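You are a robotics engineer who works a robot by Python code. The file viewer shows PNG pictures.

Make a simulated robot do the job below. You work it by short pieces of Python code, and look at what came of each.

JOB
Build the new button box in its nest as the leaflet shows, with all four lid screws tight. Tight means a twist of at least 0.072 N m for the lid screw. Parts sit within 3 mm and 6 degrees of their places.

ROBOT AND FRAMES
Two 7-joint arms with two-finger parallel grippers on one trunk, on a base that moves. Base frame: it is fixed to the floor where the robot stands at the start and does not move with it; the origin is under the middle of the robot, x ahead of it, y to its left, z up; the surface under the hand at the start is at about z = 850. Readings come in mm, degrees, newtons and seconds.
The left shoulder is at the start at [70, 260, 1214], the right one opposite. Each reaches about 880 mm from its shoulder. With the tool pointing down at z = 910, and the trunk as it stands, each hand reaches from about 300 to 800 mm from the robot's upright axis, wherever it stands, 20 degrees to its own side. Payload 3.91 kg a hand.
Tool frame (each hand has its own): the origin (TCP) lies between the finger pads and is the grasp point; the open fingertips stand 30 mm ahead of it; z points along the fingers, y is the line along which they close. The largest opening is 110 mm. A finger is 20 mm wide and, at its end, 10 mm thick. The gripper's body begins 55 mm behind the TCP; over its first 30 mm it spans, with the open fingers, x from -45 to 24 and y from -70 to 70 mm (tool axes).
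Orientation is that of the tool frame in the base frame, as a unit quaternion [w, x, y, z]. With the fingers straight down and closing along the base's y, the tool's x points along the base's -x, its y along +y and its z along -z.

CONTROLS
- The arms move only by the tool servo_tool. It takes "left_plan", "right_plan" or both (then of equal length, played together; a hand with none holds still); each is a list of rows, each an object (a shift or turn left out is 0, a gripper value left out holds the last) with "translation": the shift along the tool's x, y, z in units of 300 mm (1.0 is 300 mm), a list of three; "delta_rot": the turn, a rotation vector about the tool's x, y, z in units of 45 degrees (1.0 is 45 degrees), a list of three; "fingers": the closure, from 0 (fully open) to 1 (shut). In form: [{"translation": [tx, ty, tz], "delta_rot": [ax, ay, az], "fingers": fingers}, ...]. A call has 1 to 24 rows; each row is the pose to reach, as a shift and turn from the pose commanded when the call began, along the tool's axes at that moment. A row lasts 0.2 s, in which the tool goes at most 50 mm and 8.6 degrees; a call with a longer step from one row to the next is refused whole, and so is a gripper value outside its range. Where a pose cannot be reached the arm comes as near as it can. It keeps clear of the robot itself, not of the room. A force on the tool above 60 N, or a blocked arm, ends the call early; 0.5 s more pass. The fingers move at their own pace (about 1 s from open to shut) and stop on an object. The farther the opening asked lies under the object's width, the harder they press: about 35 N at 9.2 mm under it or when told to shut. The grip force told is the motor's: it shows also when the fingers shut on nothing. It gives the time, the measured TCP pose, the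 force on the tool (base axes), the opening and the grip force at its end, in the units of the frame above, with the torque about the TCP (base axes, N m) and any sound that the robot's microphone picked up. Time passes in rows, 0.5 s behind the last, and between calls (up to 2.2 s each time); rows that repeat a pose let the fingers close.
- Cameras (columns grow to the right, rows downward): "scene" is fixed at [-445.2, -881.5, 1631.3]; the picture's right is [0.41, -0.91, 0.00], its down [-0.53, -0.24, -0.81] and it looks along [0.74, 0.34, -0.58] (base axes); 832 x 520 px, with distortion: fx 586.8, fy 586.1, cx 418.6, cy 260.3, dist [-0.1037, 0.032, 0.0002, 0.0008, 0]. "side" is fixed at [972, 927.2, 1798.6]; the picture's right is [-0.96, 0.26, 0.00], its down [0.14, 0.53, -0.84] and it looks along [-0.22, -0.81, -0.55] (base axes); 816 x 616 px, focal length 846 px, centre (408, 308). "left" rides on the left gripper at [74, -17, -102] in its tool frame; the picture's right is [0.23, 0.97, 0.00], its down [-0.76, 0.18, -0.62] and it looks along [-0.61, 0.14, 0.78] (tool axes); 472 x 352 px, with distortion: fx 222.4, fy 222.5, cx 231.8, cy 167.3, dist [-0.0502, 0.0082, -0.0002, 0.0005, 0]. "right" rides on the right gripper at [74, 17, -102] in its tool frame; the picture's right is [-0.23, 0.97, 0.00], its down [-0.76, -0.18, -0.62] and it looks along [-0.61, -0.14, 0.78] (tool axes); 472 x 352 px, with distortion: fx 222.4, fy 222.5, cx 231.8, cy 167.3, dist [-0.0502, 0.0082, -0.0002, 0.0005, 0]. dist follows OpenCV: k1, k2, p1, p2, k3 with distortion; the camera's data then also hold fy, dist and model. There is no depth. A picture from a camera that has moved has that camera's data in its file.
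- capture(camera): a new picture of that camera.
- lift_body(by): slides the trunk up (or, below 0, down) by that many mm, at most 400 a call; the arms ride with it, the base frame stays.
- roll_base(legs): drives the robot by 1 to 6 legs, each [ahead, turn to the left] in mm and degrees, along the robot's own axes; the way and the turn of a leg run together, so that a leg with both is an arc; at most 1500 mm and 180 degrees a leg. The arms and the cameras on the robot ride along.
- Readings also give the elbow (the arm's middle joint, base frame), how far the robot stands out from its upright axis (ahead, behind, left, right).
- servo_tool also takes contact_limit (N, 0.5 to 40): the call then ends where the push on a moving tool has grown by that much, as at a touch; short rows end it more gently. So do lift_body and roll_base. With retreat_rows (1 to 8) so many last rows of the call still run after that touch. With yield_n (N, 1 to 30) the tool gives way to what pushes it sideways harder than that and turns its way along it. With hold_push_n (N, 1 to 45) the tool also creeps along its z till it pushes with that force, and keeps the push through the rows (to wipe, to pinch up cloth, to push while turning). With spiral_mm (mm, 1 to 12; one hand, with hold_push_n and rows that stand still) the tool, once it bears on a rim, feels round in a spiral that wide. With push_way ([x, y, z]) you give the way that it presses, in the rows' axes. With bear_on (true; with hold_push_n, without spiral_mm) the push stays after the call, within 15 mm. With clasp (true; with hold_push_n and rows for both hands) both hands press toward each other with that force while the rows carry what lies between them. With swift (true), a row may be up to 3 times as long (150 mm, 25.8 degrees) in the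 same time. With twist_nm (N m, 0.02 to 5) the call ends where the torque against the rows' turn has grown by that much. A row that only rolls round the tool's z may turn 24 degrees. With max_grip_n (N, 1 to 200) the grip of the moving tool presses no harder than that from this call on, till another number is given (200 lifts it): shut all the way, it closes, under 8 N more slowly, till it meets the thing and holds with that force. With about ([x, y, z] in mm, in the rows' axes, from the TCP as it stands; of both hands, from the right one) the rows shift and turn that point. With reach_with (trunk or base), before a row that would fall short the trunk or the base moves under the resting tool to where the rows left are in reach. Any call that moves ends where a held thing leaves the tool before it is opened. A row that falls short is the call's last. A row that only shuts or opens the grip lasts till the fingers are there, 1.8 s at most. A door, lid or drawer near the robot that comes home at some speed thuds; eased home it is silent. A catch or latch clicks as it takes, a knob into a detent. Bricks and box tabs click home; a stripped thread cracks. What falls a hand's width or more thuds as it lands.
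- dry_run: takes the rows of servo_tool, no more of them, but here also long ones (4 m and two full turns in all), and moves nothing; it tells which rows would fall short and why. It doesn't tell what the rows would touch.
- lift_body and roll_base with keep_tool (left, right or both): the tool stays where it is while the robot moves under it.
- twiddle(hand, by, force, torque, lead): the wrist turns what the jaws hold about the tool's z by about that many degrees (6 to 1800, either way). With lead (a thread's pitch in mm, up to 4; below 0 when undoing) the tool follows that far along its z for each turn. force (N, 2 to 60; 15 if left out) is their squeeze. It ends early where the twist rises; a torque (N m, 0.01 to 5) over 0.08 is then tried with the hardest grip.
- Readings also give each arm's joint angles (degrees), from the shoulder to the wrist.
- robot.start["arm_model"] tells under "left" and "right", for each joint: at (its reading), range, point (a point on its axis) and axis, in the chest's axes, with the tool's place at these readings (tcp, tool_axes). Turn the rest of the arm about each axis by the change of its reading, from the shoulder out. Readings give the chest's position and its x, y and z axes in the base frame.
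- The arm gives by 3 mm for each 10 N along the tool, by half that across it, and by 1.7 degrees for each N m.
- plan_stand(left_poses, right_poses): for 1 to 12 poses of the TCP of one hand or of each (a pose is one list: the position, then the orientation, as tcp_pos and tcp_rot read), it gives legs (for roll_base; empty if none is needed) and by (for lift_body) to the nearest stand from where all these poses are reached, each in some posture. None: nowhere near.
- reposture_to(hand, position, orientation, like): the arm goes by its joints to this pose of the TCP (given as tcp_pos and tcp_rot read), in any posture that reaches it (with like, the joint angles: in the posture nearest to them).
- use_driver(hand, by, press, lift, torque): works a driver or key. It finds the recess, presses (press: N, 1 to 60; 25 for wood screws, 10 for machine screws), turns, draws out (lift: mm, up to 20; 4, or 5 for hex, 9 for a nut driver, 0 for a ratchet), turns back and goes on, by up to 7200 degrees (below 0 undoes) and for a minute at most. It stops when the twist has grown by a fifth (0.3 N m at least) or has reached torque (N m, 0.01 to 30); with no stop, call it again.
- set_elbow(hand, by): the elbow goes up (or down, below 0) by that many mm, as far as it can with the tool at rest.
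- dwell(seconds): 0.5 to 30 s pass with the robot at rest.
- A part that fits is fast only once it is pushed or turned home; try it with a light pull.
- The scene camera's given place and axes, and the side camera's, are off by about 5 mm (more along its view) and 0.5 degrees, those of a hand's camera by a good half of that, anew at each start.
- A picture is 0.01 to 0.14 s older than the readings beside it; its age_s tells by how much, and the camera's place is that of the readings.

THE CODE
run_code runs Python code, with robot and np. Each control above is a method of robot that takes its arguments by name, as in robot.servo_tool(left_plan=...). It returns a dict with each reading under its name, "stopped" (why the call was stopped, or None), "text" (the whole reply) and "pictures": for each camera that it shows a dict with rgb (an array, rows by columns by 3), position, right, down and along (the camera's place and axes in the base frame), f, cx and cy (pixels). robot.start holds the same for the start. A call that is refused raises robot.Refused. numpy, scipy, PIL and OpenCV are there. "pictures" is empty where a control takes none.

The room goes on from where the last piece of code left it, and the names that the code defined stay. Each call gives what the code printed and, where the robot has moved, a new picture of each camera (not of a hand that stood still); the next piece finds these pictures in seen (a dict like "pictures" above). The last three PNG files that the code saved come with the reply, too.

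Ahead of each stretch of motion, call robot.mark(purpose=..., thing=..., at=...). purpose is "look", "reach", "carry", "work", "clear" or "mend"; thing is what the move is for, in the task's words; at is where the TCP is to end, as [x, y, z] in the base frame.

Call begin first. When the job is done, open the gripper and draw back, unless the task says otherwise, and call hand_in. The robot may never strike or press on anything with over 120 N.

Request:
begin()

```text
The code runs in /workdir/runs/start0.
t: 0.0
left_tcp_pos: [564.0, 386.8, 1157.3]
left_tcp_rot: [0.001, 0.0, 1.0, 0.001]
left_contact_force: [-0.3, 0.5, -0.1]
left_torque: [0.03, 0.03, -0.01]
left_gripper_width: 109.8
left_finger_force: 0.1
left_joint angles: [132.6, 33.6, -132.2, 80.8, -81.1, 36.3, 126.9]
left_elbow: [326.2, 453.5, 1420.0]
right_tcp_pos: [407.2, -436.3, 1116.0]
right_tcp_rot: [0.0, 0.0, 1.0, 0.0]
right_contact_force: [0.2, 0.0, 0.3]
right_torque: [-0.01, -0.01, 0.01]
right_gripper_width: 110.0
right_finger_force: 0.2
right_joint angles: [-17.3, 140.1, 8.9, 121.6, -49.6, 31.4, 145.5]
right_elbow: [185.6, -499.1, 1485.9]
trunk travel left (down, up): [-724.0, 216.0]
robot x, y, heading: [-0.9, 0.6, -0.0]
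stands out: [618.0, 284.0, 534.0, 580.0]
chest position: [0.6, 0.5, 1213.0]
chest axes: [[1.0, 0.0, -0.0002], [0.0, 1.0, 0.0], [0.0002, 0.0, 1.0]]
at 0 s; pictures: scene, right, left, side
```

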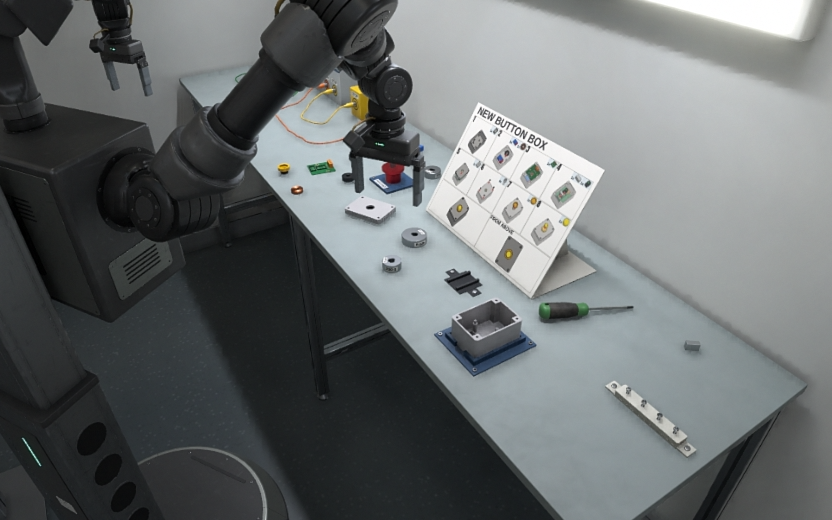

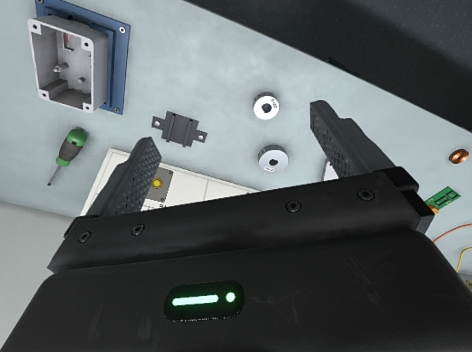

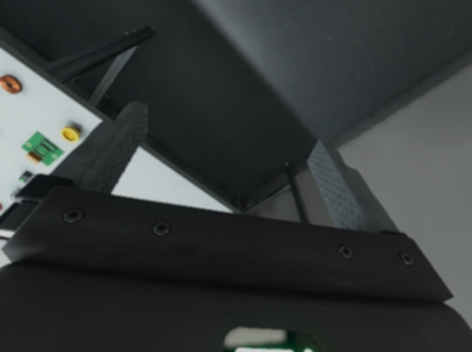

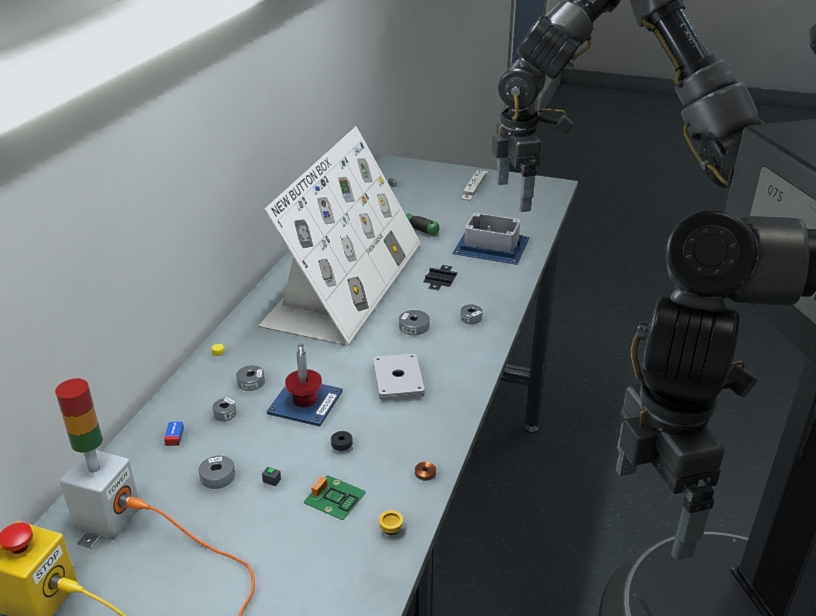

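```python
import numpy as np, cv2
from PIL import Image
S=robot.start
print(S.keys())
for k,v in S['pictures'].items():
    print(k,{a:(b if a!='rgb' else b.shape) for a,b in v.items()})
print(S['arm_model'])
def crop(p,box,s,name):
    im=Image.fromarray(p['rgb'] if isinstance(p,dict) else p).crop(box)
    im=im.resize((int(im.width*s),int(im.height*s)),Image.LANCZOS); im.save(name)
P=S['pictures']
crop(P['scene'],(410,90,630,310),5,'a.png')
crop(P['side'],(250,115,440,355),5,'b.png')
```

```text
dict_keys(['stopped', 'text', 't', 'left_tcp_pos', 'left_tcp_rot', 'left_contact_force', 'left_torque', 'left_gripper_width', 'left_finger_force', 'left_joint angles', 'left_elbow', 'right_tcp_pos', 'right_tcp_rot', 'right_contact_force', 'right_torque', 'right_gripper_width', 'right_finger_force', 'right_joint angles', 'right_elbow', 'trunk travel left (down, up)', 'robot x, y, heading', 'stands out', 'chest position', 'chest axes', 'pictures', 'arm_model'])
scene {'position': array([-445.2, -881.5, 1631.3]), 'right': array([ 0.4127, -0.9109,  0.    ]), 'down': array([-0.5299, -0.2401, -0.8134]), 'along': array([ 0.7409,  0.3356, -0.5818]), 'f': 586.8, 'cx': 418.6, 'cy': 260.3, 'fy': 586.1, 'dist': array([-0.1037,  0.032 ,  0.0002,  0.0008,  0.    ]), 'model': 'radial', 'age_s': 0.084, 'rgb': (520, 832, 3)}
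right {'position': array([ 332.8, -419.1, 1219.7]), 'right': array([0.228 , 0.9736, 0.0011]), 'down': array([ 0.7624, -0.1792,  0.6218]), 'along': array([ 0.6056, -0.141 , -0.7832]), 'f': 222.4, 'cx': 231.8, 'cy': 167.3, 'fy': 222.5, 'dist': array([-0.0502,  0.0082, -0.0002,  0.0005,  0.    ]), 'model': 'radial', 'age_s': 0.029, 'rgb': (352, 472, 3)}
left {'position': array([ 489.9,  368.4, 1259.4]), 'right': array([-2.277e-01,  9.737e-01,  8.000e-04]), 'down': array([0.7615, 0.1776, 0.6234]), 'along': array([ 0.6069,  0.1426, -0.782 ]), 'f': 222.4, 'cx': 231.8, 'cy': 167.3, 'fy': 222.5, 'dist': array([-0.0502,  0.0082, -0.0002,  0.0005,  0.    ]), 'model': 'radial', 'age_s': 0.026, 'rgb': (352, 472, 3)}
side {'position': array([ 972. ,  927.2, 1798.6]), 'right': array([-0.9649,  0.2627,  0.    ]), 'down': array([ 0.1437,  0.5281, -0.8369]), 'along': array([-0.2198, -0.8076, -0.5473]), 'f': 846.2, 'cx': 408.0, 'cy': 308.0, 'age_s': 0.068, 'rgb': (616, 816, 3)}
{'left': {'at': [132.63, 33.62, -132.24, 80.84, -81.14, 36.27, 126.91], 'range': [[-66.0, 170.0], [-23.0, 147.0], [-147.0, 147.0], [2.0, 144.0], [-84.0, 84.0], [-115.0, 115.0], [-172.0, 172.0]], 'point': [[69.8, 187.8, 0.1], [69.8, 260.2, 0.1], [139.4, 323.0, 64.1], [325.1, 450.6, 206.8], [536.2, 349.8, 196.3], [563.7, 386.5, 133.7], [563.7, 386.5, 78.7]], 'axis': [[0.0, -1.0, 0.0], [-0.6774, 0.0, 0.7356], [-0.6126, -0.5537, -0.564], [0.2276, 0.5598, -0.7968], [-0.4843, -0.6448, -0.5914], [-0.7997, 0.6004, 0.0002], [0.0003, 0.0001, 1.0]], 'slides': [False, False, False, False, False, False, False], 'tcp': [563.6, 386.5, -56.3], 'tool_axes': [[-1.0, -0.0002, 0.0003], [-0.0002, 1.0, -0.0001], [-0.0003, -0.0001, -1.0]]}, 'right': {'at': [-17.27, 140.1, 8.92, 121.6, -49.64, 31.36, 145.51], 'range': [[-66.0, 170.0], [-23.0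, 147.0], [-147.0, 147.0], [2.0, 144.0], [-84.0, 84.0], [-115.0, 115.0], [-172.0, 172.0]], 'point': [[69.8, -187.8, 0.1], [69.8, -260.1, 0.1], [95.7, -332.9, 83.3], [186.1, -499.1, 271.2], [372.6, -412.6, 159.1], [405.8, -435.4, 92.8], [405.8, -435.4, 37.8]], 'axis': [[0.0, -1.0, 0.0], [-0.955, 0.0, 0.2967], [0.2277, -0.6414, 0.7327], [0.0399, 0.7579, 0.6511], [0.7037, -0.4839, 0.5202], [0.5663, 0.8242, 0.0006], [0.0001, 0.0006, -1.0]], 'slides': [False, False, False, False, False, False, False], 'tcp': [405.9, -435.3, -97.2], 'tool_axes': [[-1.0, 0.0001, -0.0001], [0.0001, 1.0, 0.0006], [0.0001, 0.0006, -1.0]]}}
at 0 s; pictures: a.png, b.png
```

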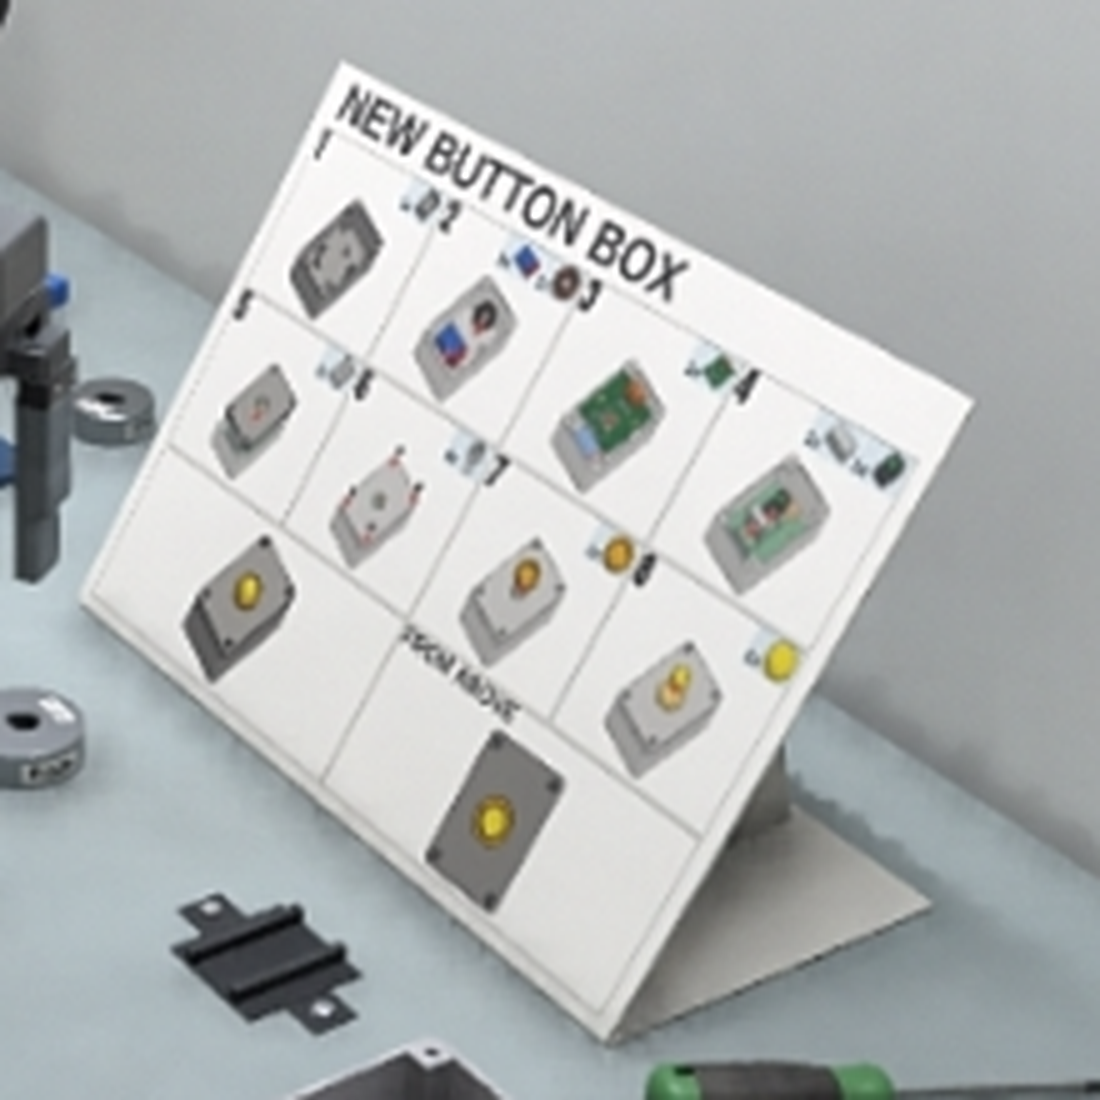

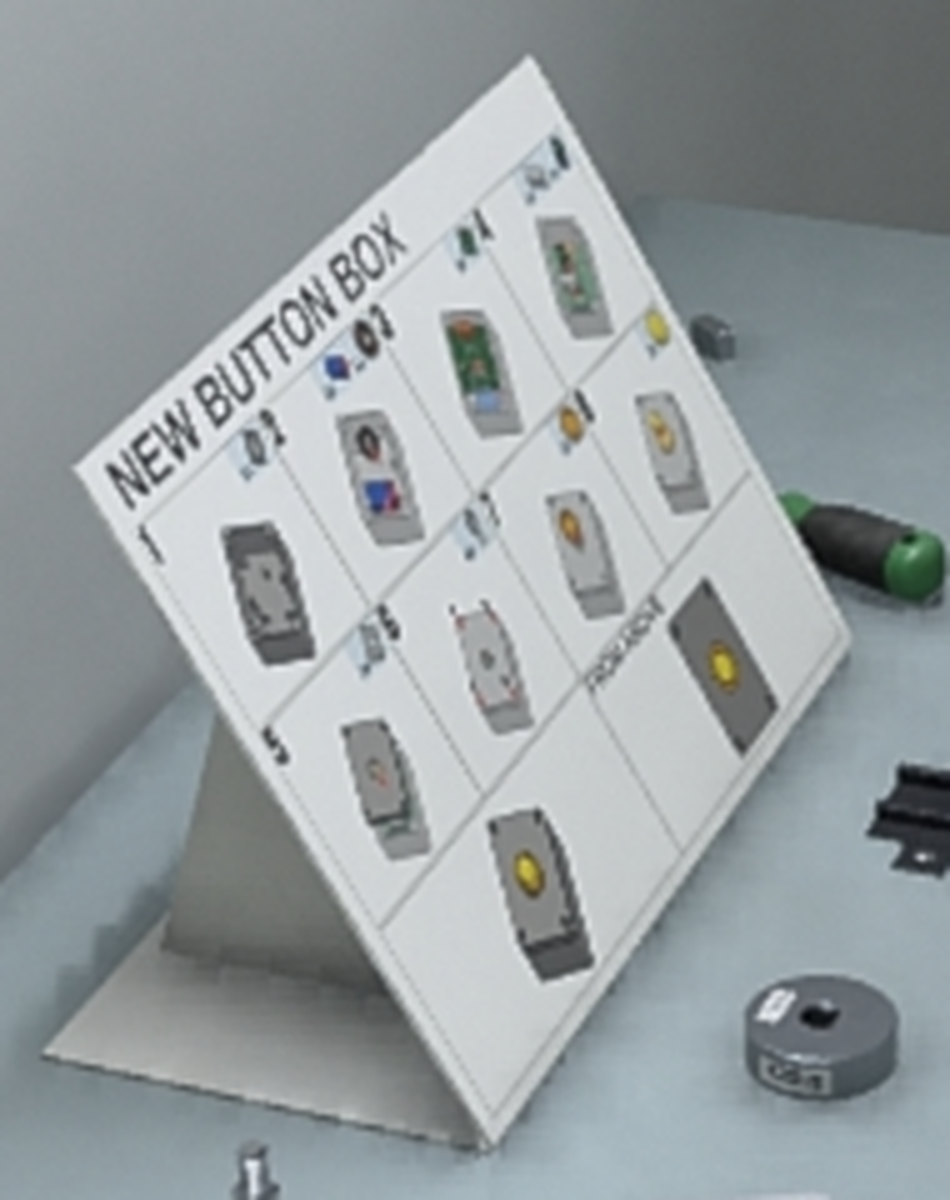

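```python
crop(P['side'],(140,310,460,560),4,'a.png')
crop(P['scene'],(420,270,730,470),4,'b.png')
crop(P['right'],(0,0,220,200),5,'c.png')
```

```text
at 0 s; pictures: a.png, b.png, c.png
```

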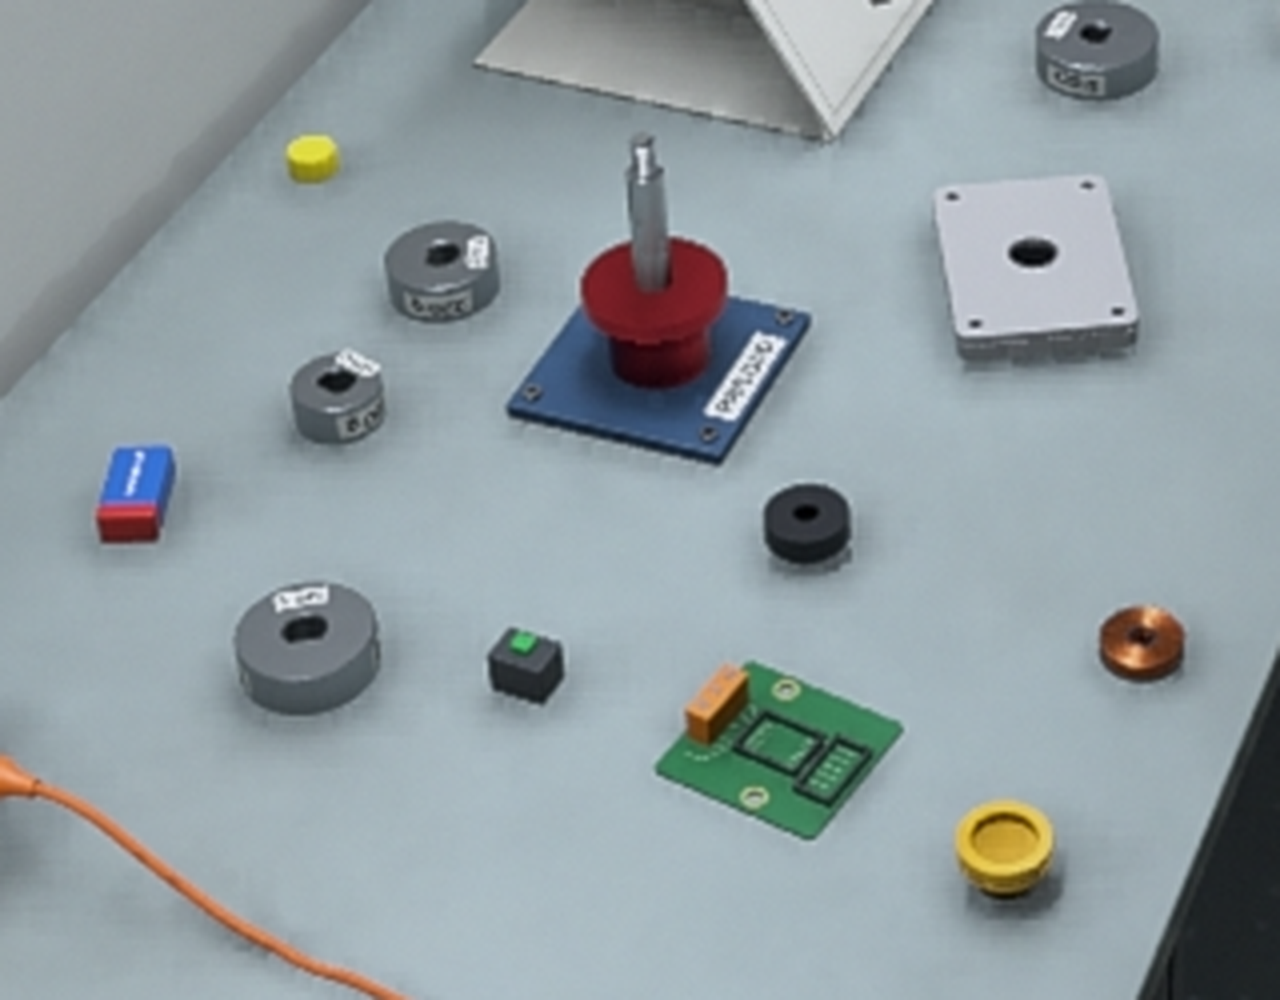

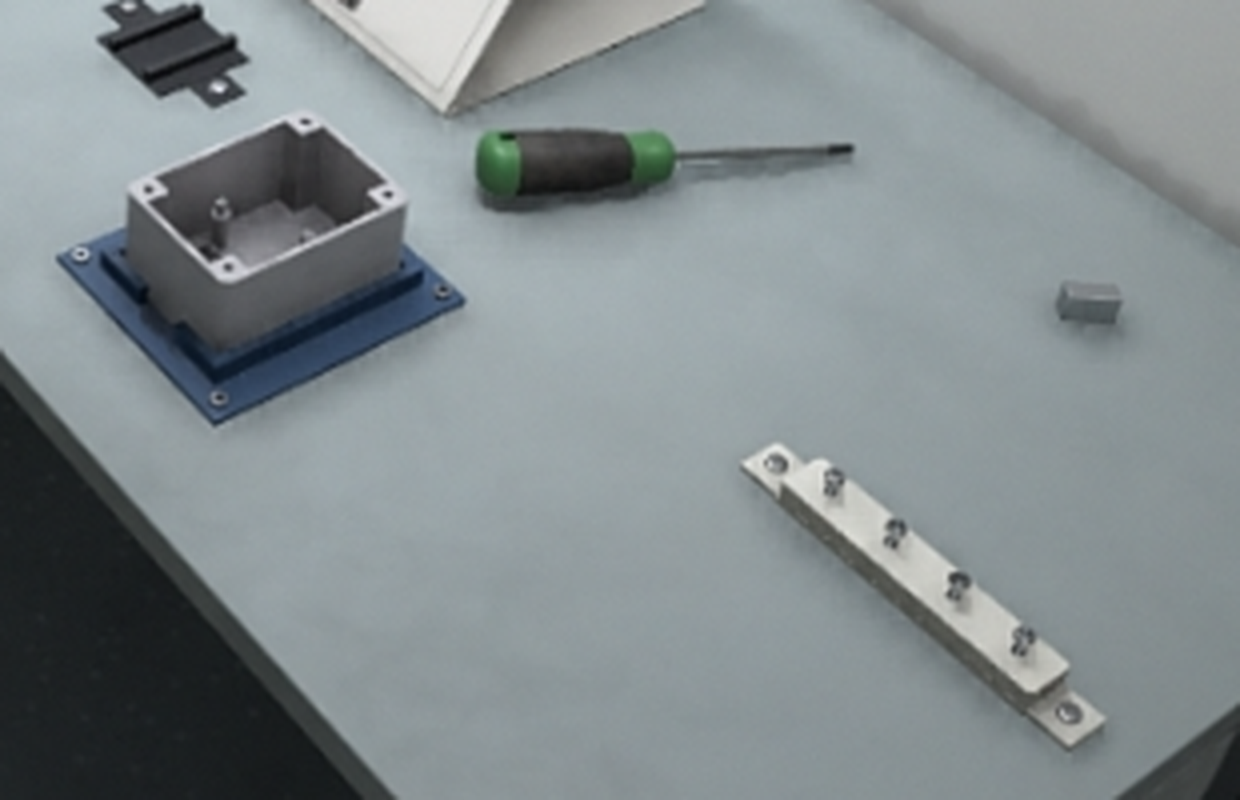

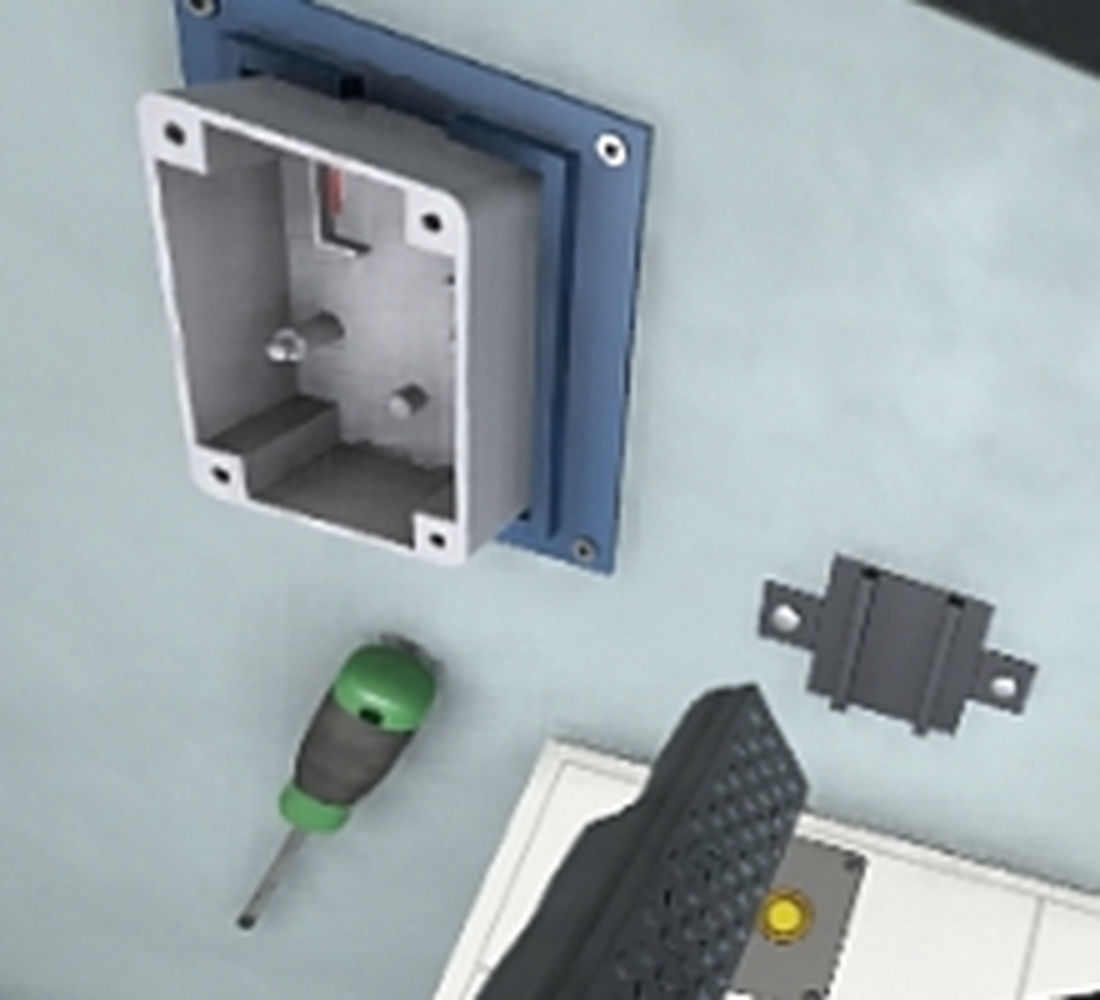

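```python
from scipy.spatial.transform import Rotation as Rot
from scipy.optimize import least_squares
np.set_printoptions(precision=2,suppress=True,linewidth=160)
def K_(p): return np.array([[p['f'],0,p['cx']],[0,p.get('fy',p['f']),p['cy']],[0,0,1.]])
def D_(p): return np.array(p.get('dist',np.zeros(5)),float)
def R_(p):
    M=np.array([p['right'],p['down'],p['along']],float)
    u,s,vt=np.linalg.svd(M); return u@vt
def ray(p,uv):
    n=cv2.undistortPointsIter(np.array([[uv]],float),K_(p),D_(p),None,None,(3,50,1e-9))[0,0]
    d=R_(p).T@np.array([n[0],n[1],1.]); return np.array(p['position'],float),d/np.linalg.norm(d)
def onz(p,uv,z):
    o,d=ray(p,uv); return o+d*(z-o[2])/d[2]
def proj(p,X):
    X=np.asarray(X,float); c=(X-np.array(p['position']))@R_(p).T
    x=c[...,0]/c[...,2]; y=c[...,1]/c[...,2]; k1,k2,p1,p2,k3=D_(p); r2=x*x+y*y
    q=1+k1*r2+k2*r2*r2+k3*r2**3
    xd=x*q+2*p1*x*y+p2*(r2+2*x*x); yd=y*q+p1*(r2+2*y*y)+2*p2*x*y
    K=K_(p); out=np.stack([K[0,0]*xd+K[0,2],K[1,1]*yd+K[1,2]],-1)
    out[c[...,2]<=0]=-1e4
    return out
def tri(*obs):
    A=np.zeros((3,3));b=np.zeros(3);rs=[]
    for p,uv in obs:
        o,d=ray(p,uv);M=np.eye(3)-np.outer(d,d);A+=M;b+=M@o;rs.append((o,M))
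    X=np.linalg.solve(A,b);return X,[round(float(np.linalg.norm(M@(X-o))),2) for o,M in rs]
def rect(p,O,U,V,w,h,s):
    # picture of the plane O+u*U+v*V, s px per mm, centred on O
    u=(np.arange(int(w*s))+.5)/s-w/2; v=(np.arange(int(h*s))+.5)/s-h/2
    X=np.array(O,float)+u[None,:,None]*np.array(U,float)+v[:,None,None]*np.array(V,float)
    m=proj(p,X).astype(np.float32)
    return cv2.remap(p['rgb'],m[...,0],m[...,1],cv2.INTER_CUBIC)
def top(p,c,z,w,h,s,name=None,grid=50):
    # up = +x, left = +y
    im=rect(p,[c[0],c[1],z],[0,-1,0],[-1,0,0],w,h,s).copy()
    if grid:
        ov=im.copy()
        for y in np.arange(np.ceil((c[1]-w/2)/grid)*grid,c[1]+w/2,grid):
            u=int((c[1]-y+w/2)*s); cv2.line(ov,(u,0),(u,im.shape[0]),(255,0,0),1); cv2.putText(im,'%d'%y,(u+2,12),0,.4,(255,0,0),1);cv2.putText(ov,'%d'%y,(u+2,12),0,.4,(255,0,0),1)
        for x in np.arange(np.ceil((c[0]-h/2)/grid)*grid,c[0]+h/2,grid):
            v=int((c[0]-x+h/2)*s); cv2.line(ov,(0,v),(im.shape[1],v),(255,0,0),1); cv2.putText(im,'%d'%x,(2,v-2),0,.4,(255,0,0),1);cv2.putText(ov,'%d'%x,(2,v-2),0,.4,(255,0,0),1)
        im=cv2.addWeighted(im,.7,ov,.3,0)
    if name: Image.fromarray(im).save(name)
    return im
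top(P['scene'],(500,-350),850,1700,800,.9,'a.png',100)
top(P['side'],(500,-350),850,1700,800,.9,'b.png',100)
sc,sd=P['scene'],P['side']
def A(u,v):return (410+u/5-.4,90+v/5-.4)
def B(u,v):return (250+u/5-.4,115+v/5-.4)
LC=[tri((sc,A(*a)),(sd,B(*b))) for a,b in [((341,61),(74,466)),((974,401),(528,54)),((608,1042),(852,640)),((80,603),(488,1148))]]
for l in LC:print(l)
```

```text
(array([ 861.88, -447.03, 1124.61]), [0.59, 0.59])
(array([ 621.97, -791.39, 1125.28]), [1.43, 1.43])
(array([ 500.15, -706.44,  866.72]), [1.7, 1.7])
(array([ 740.67, -363.42,  862.97]), [0.61, 0.61])
at 0 s; pictures: a.png, b.png
```

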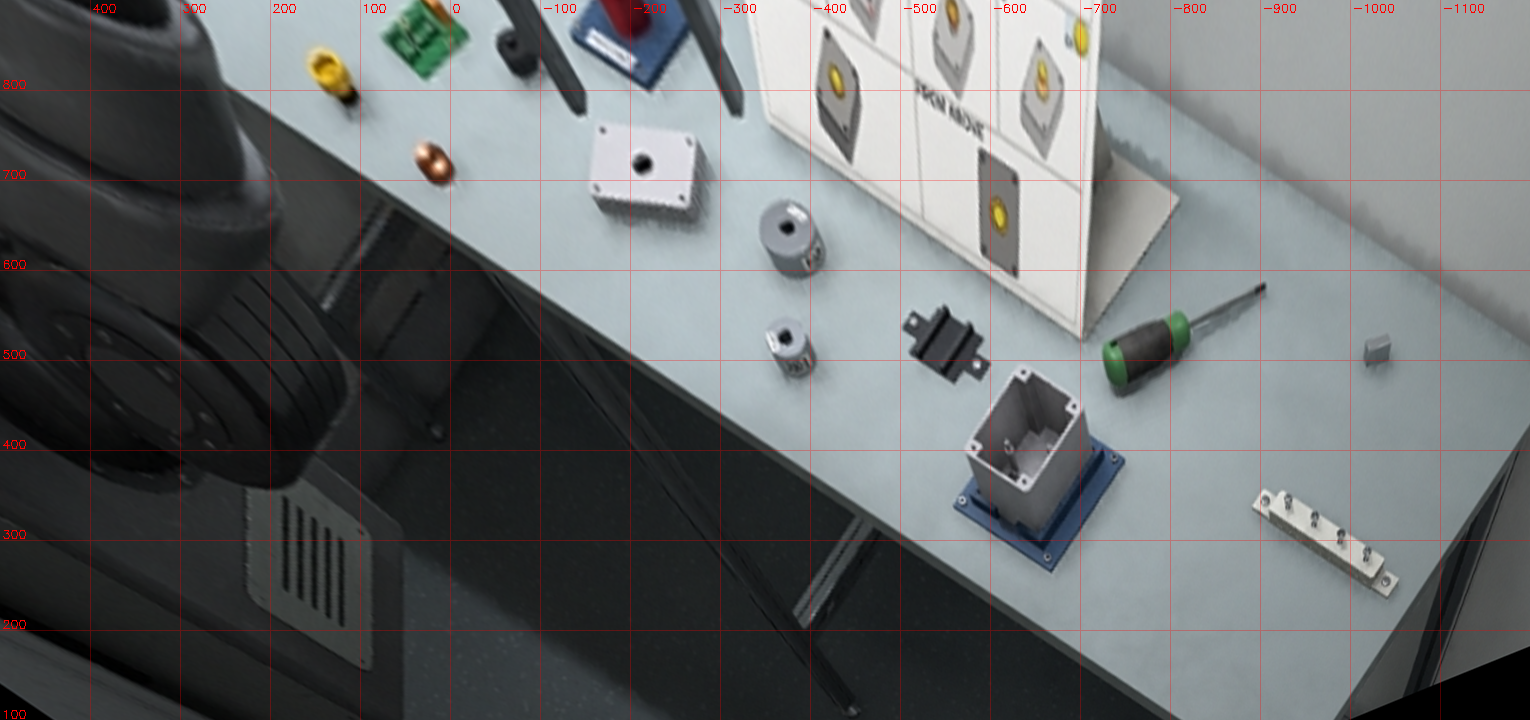

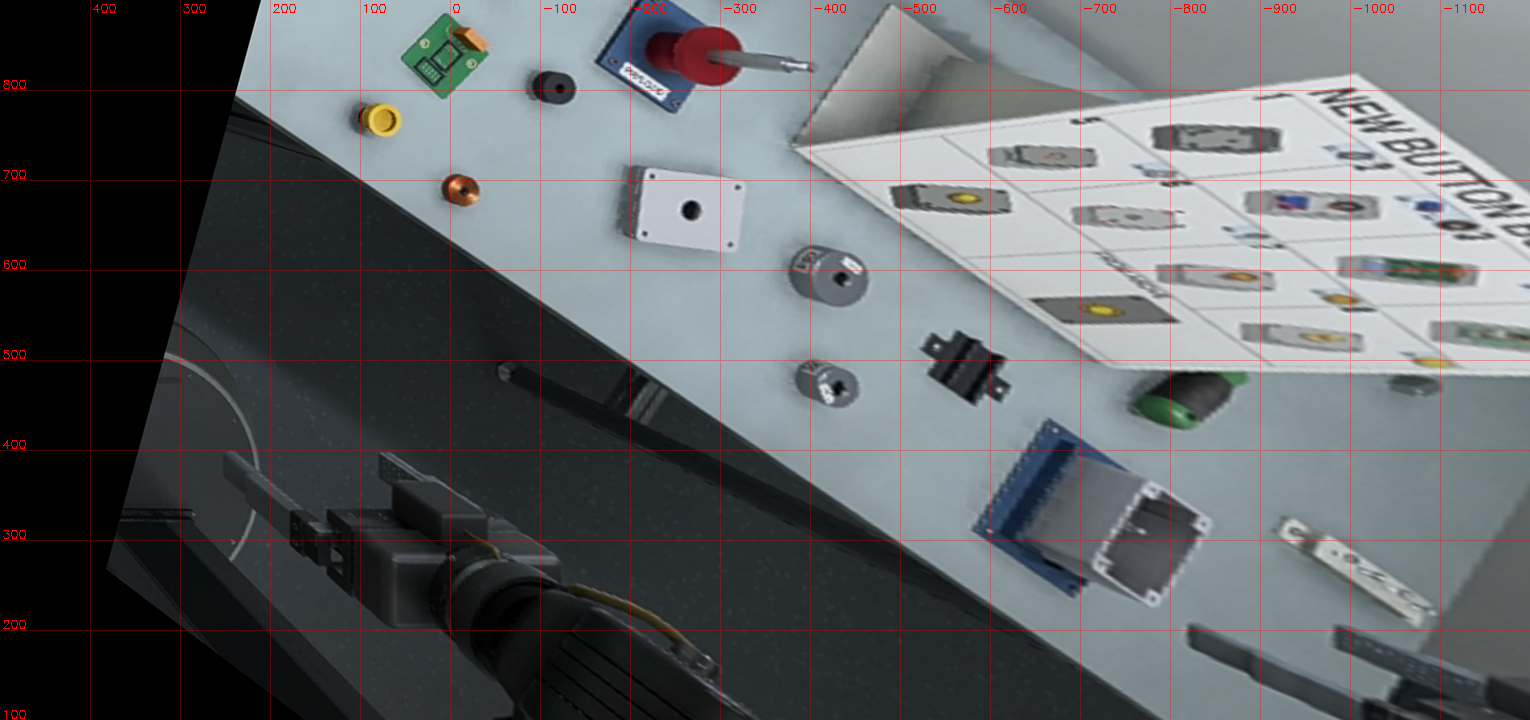

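```python
def cap(c,n=1):
    ps=[robot.capture(camera=c)['pictures'][c] for i in range(n)]
    p=dict(ps[-1]); p['rgb']=np.clip(np.mean([q['rgb'].astype(float) for q in ps],0)+.5,0,255).astype(np.uint8); return p
r=robot.capture(camera='scene'); print(r['text'])
sc0=cap('scene',6); sd0=cap('side',6); r0=cap('right',4); l0=cap('left',4)
C=np.array([l[0] for l in LC]); O=C.mean(0); U=C[1]-C[0]+C[2]-C[3];U/=np.linalg.norm(U);V=C[3]-C[0]+C[2]-C[1];V/=np.linalg.norm(V)
LO,LU,LV=O,U,V
print(O,U,V)
Image.fromarray(rect(sc0,O,U,V,440,320,3.5)).save('a.png')
Image.fromarray(rect(sd0,O,U,V,440,320,3.5)).save('b.png')
```

```text
taken
[ 681.17 -577.07  994.9 ] [-0.57 -0.82  0.01] [-0.41  0.28 -0.87]
at 0 s; pictures: a.png, b.png
```

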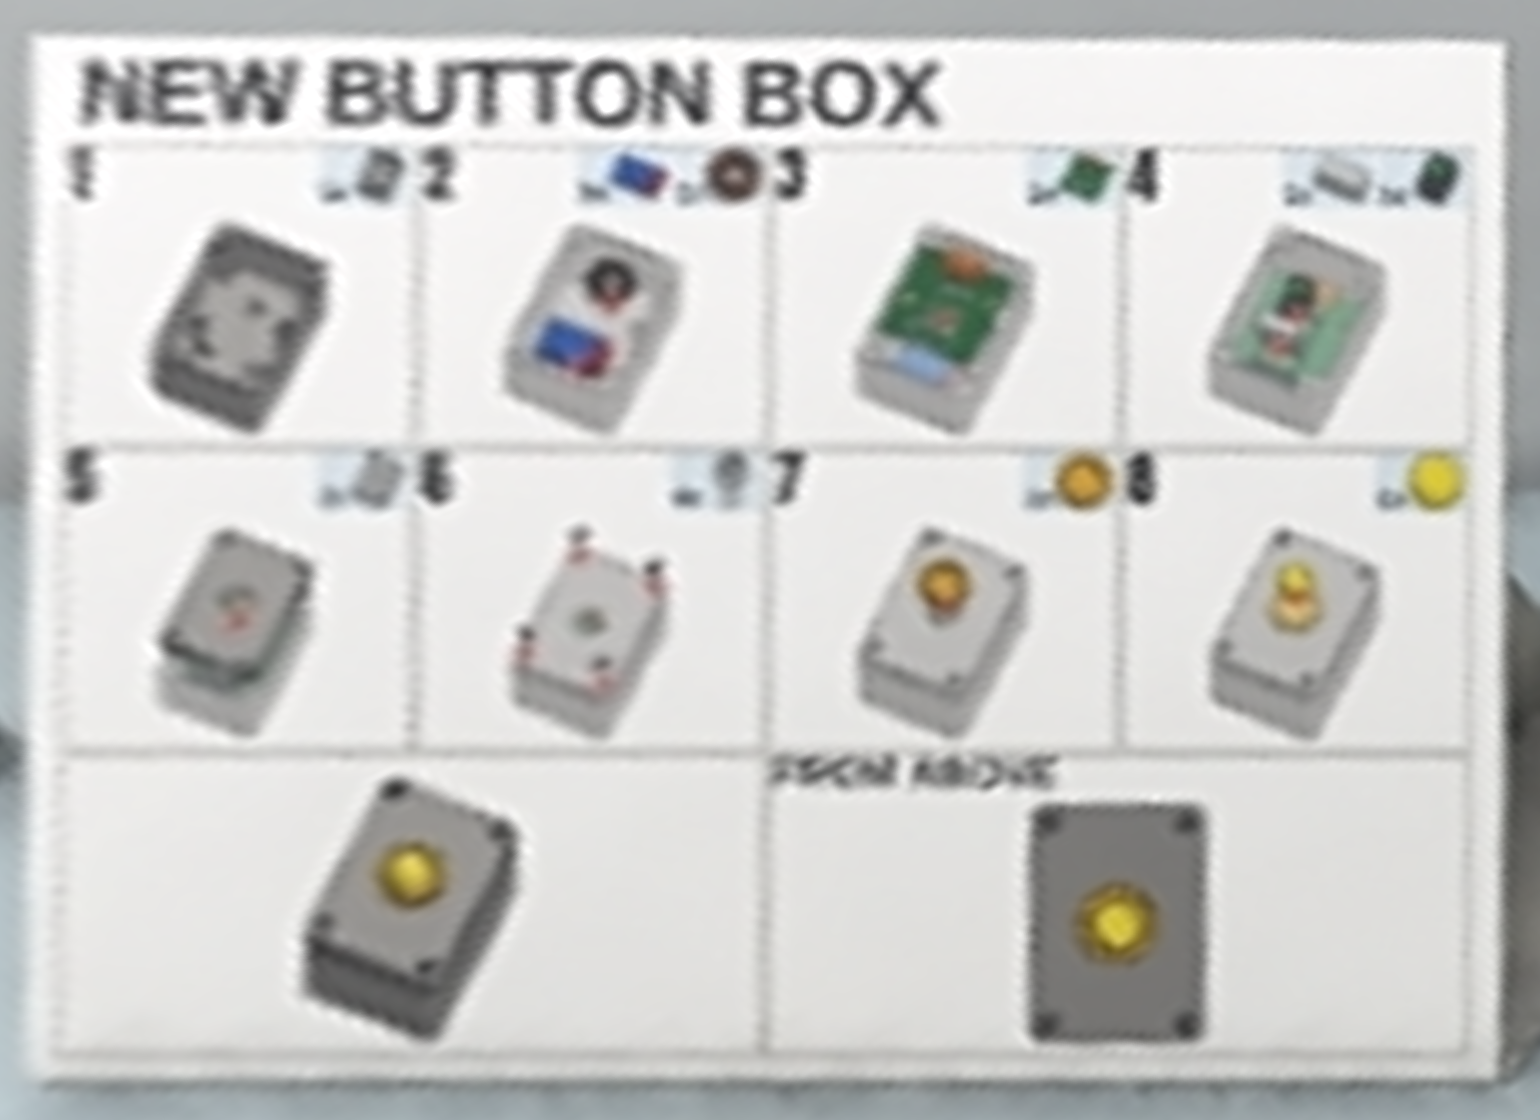

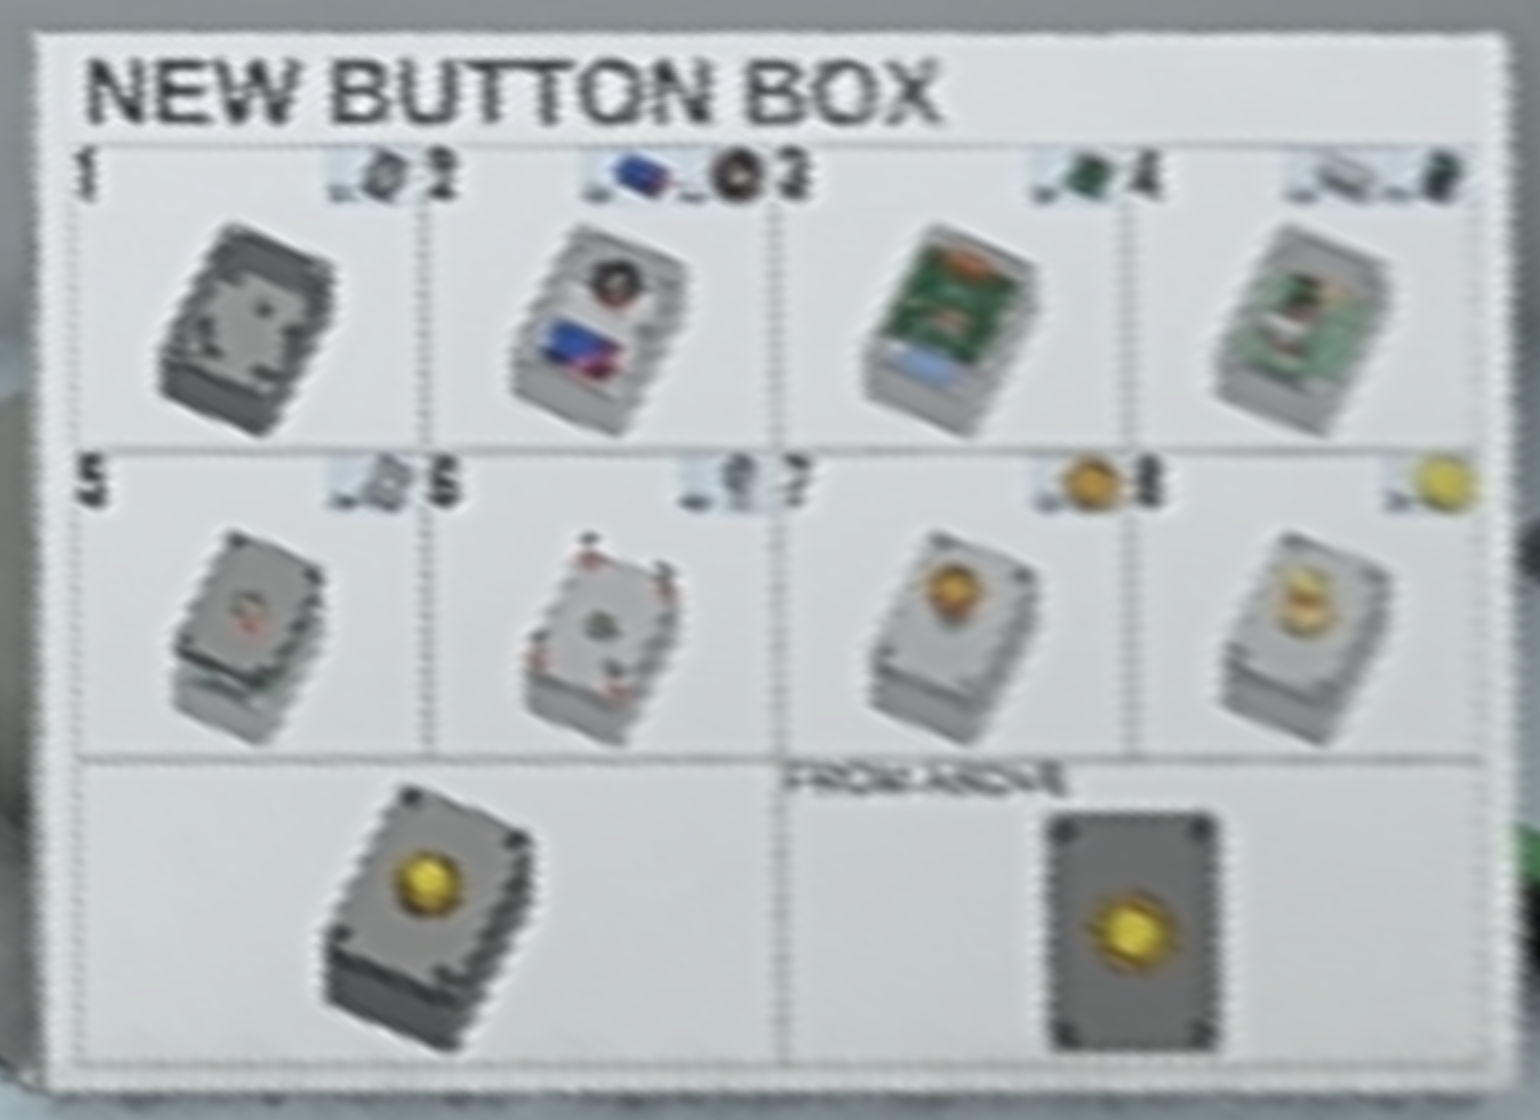

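```python
th=np.radians(-35); ea=np.array([np.cos(th),np.sin(th),0]); eb=np.array([-np.sin(th),np.cos(th),0]); ez=np.array([0,0,1.])
RB=np.array([ea,eb,ez])
def ab(X): return RB@np.asarray(X,float)
def W(a,b=None,z=None):
    v=np.array([a,b,z],float) if b is not None else np.asarray(a,float)
    return v@RB
print('leg scene',ab(onz(sc0,(323,398),0)),'leg side',ab(onz(sd0,(531,429),0)),'far leg',ab(onz(sc0,(228,245),0)))
print('left cam legs',ab(onz(l0,(152,32),0)),ab(onz(l0,(287,163),0)))
for uv in [(577,182),(500,385),(407,612)]: print('edge side',ab(onz(sd0,uv,855)))
for uv in [(180,78),(400,335),(560,518),(806,387)]: print('edge scene',ab(onz(sc0,uv,862)))
for n,uv in dict(batt=(174,432),ring=(342,441),coil=(425,470),pcb=(335,498),sw=(271,476),lid=(399,376),collar=(391,523),cap=(218,349),relay=(392,182),box=(492,235),post=(304,400)).items():
    print(n,ab(onz(sd0,uv,865)))
for h in (150,200,250,300): print(h,[onz(sd0,uv,h)[:2] for uv in [(604,600),(640,548),(700,530)]],[onz(sc0,uv,h)[:2] for uv in [(287,510),(250,460),(190,445)]])
def topb(p,c,z,w,h,s,name=None,grid=50):
    im=rect(p,W(c[0],c[1],z),-eb,-ea,w,h,s).copy()
    if grid:
        ov=im.copy()
        for y in np.arange(np.ceil((c[1]-w/2)/grid)*grid,c[1]+w/2,grid):
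            u=int((c[1]-y+w/2)*s); cv2.line(ov,(u,0),(u,im.shape[0]),(255,0,0),1)
            for I in (im,ov): cv2.putText(I,'%d'%y,(u+2,12),0,.4,(255,0,0),1)
        for x in np.arange(np.ceil((c[0]-h/2)/grid)*grid,c[0]+h/2,grid):
            v=int((c[0]-x+h/2)*s); cv2.line(ov,(0,v),(im.shape[1],v),(255,0,0),1)
            for I in (im,ov): cv2.putText(I,'%d'%x,(2,v-2),0,.4,(255,0,0),1)
        im=cv2.addWeighted(im,.7,ov,.3,0)
    if name: Image.fromarray(im).save(name)
    return im
topb(sd0,(800,0),855,1700,700,.9,'a.png',100)
crop(sc0,(0,0,416,520),2,'b.png')
g=(255*(sd0['rgb']/255.)**.5).astype(np.uint8); crop(g,(400,0,816,616),2,'c.png')
```

```text
leg scene [567.86 423.25   0.  ] leg side [ 587.62 -740.84   -0.  ] far leg [ 546.82 1586.38    0.  ]
left cam legs [581.94 428.58   0.  ] [ 538.71 1565.79    0.  ]
edge side [ 538.43 -763.25  855.  ]
edge side [512.56 140.28 855.  ]
edge side [506.67 646.96 855.  ]
edge scene [ 498.01 1588.45  862.  ]
edge scene [ 532.76 -245.68  862.  ]
edge scene [ 541.01 -694.73  862.  ]
edge scene [1086.97 -741.5   862.  ]
batt [983.77 455.02 865.  ]
ring [714.69 381.49 865.  ]
coil [566.27 398.92 865.  ]
pcb [674.21 500.83 865.  ]
sw [786.14 491.9  865.  ]
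lid [687.1 188.9 865. ]
collar [577.65 518.58 865.  ]
cap [1035.36  226.48  865.  ]
relay [ 989.95 -577.83  865.  ]
box [ 668.58 -383.94  865.  ]
post [818.23 307.77 865.  ]
150 [array([ 195.68, -185.84]), array([  39.99, -303.5 ]), array([-135.3 , -316.19])] [array([ 210.92, -185.17]), array([300.84,   8.42]), array([263.91, 209.82])]
200 [array([ 219.23, -152.09]), array([  68.26, -266.18]), array([-101.71, -278.48])] [array([ 188.78, -208.68]), array([275.66, -21.62]), array([239.97, 172.99])]
250 [array([ 242.77, -118.33]), array([  96.53, -228.85]), array([ -68.13, -240.77])] [array([ 166.63, -232.18]), array([250.48, -51.65]), array([216.04, 136.15])]
300 [array([266.31, -84.57]), array([ 124.79, -191.53]), array([ -34.55, -203.06])] [array([ 144.48, -255.68]), array([225.3 , -81.69]), array([192.1 ,  99.31])]
at 0 s; pictures: a.png, b.png, c.png
```

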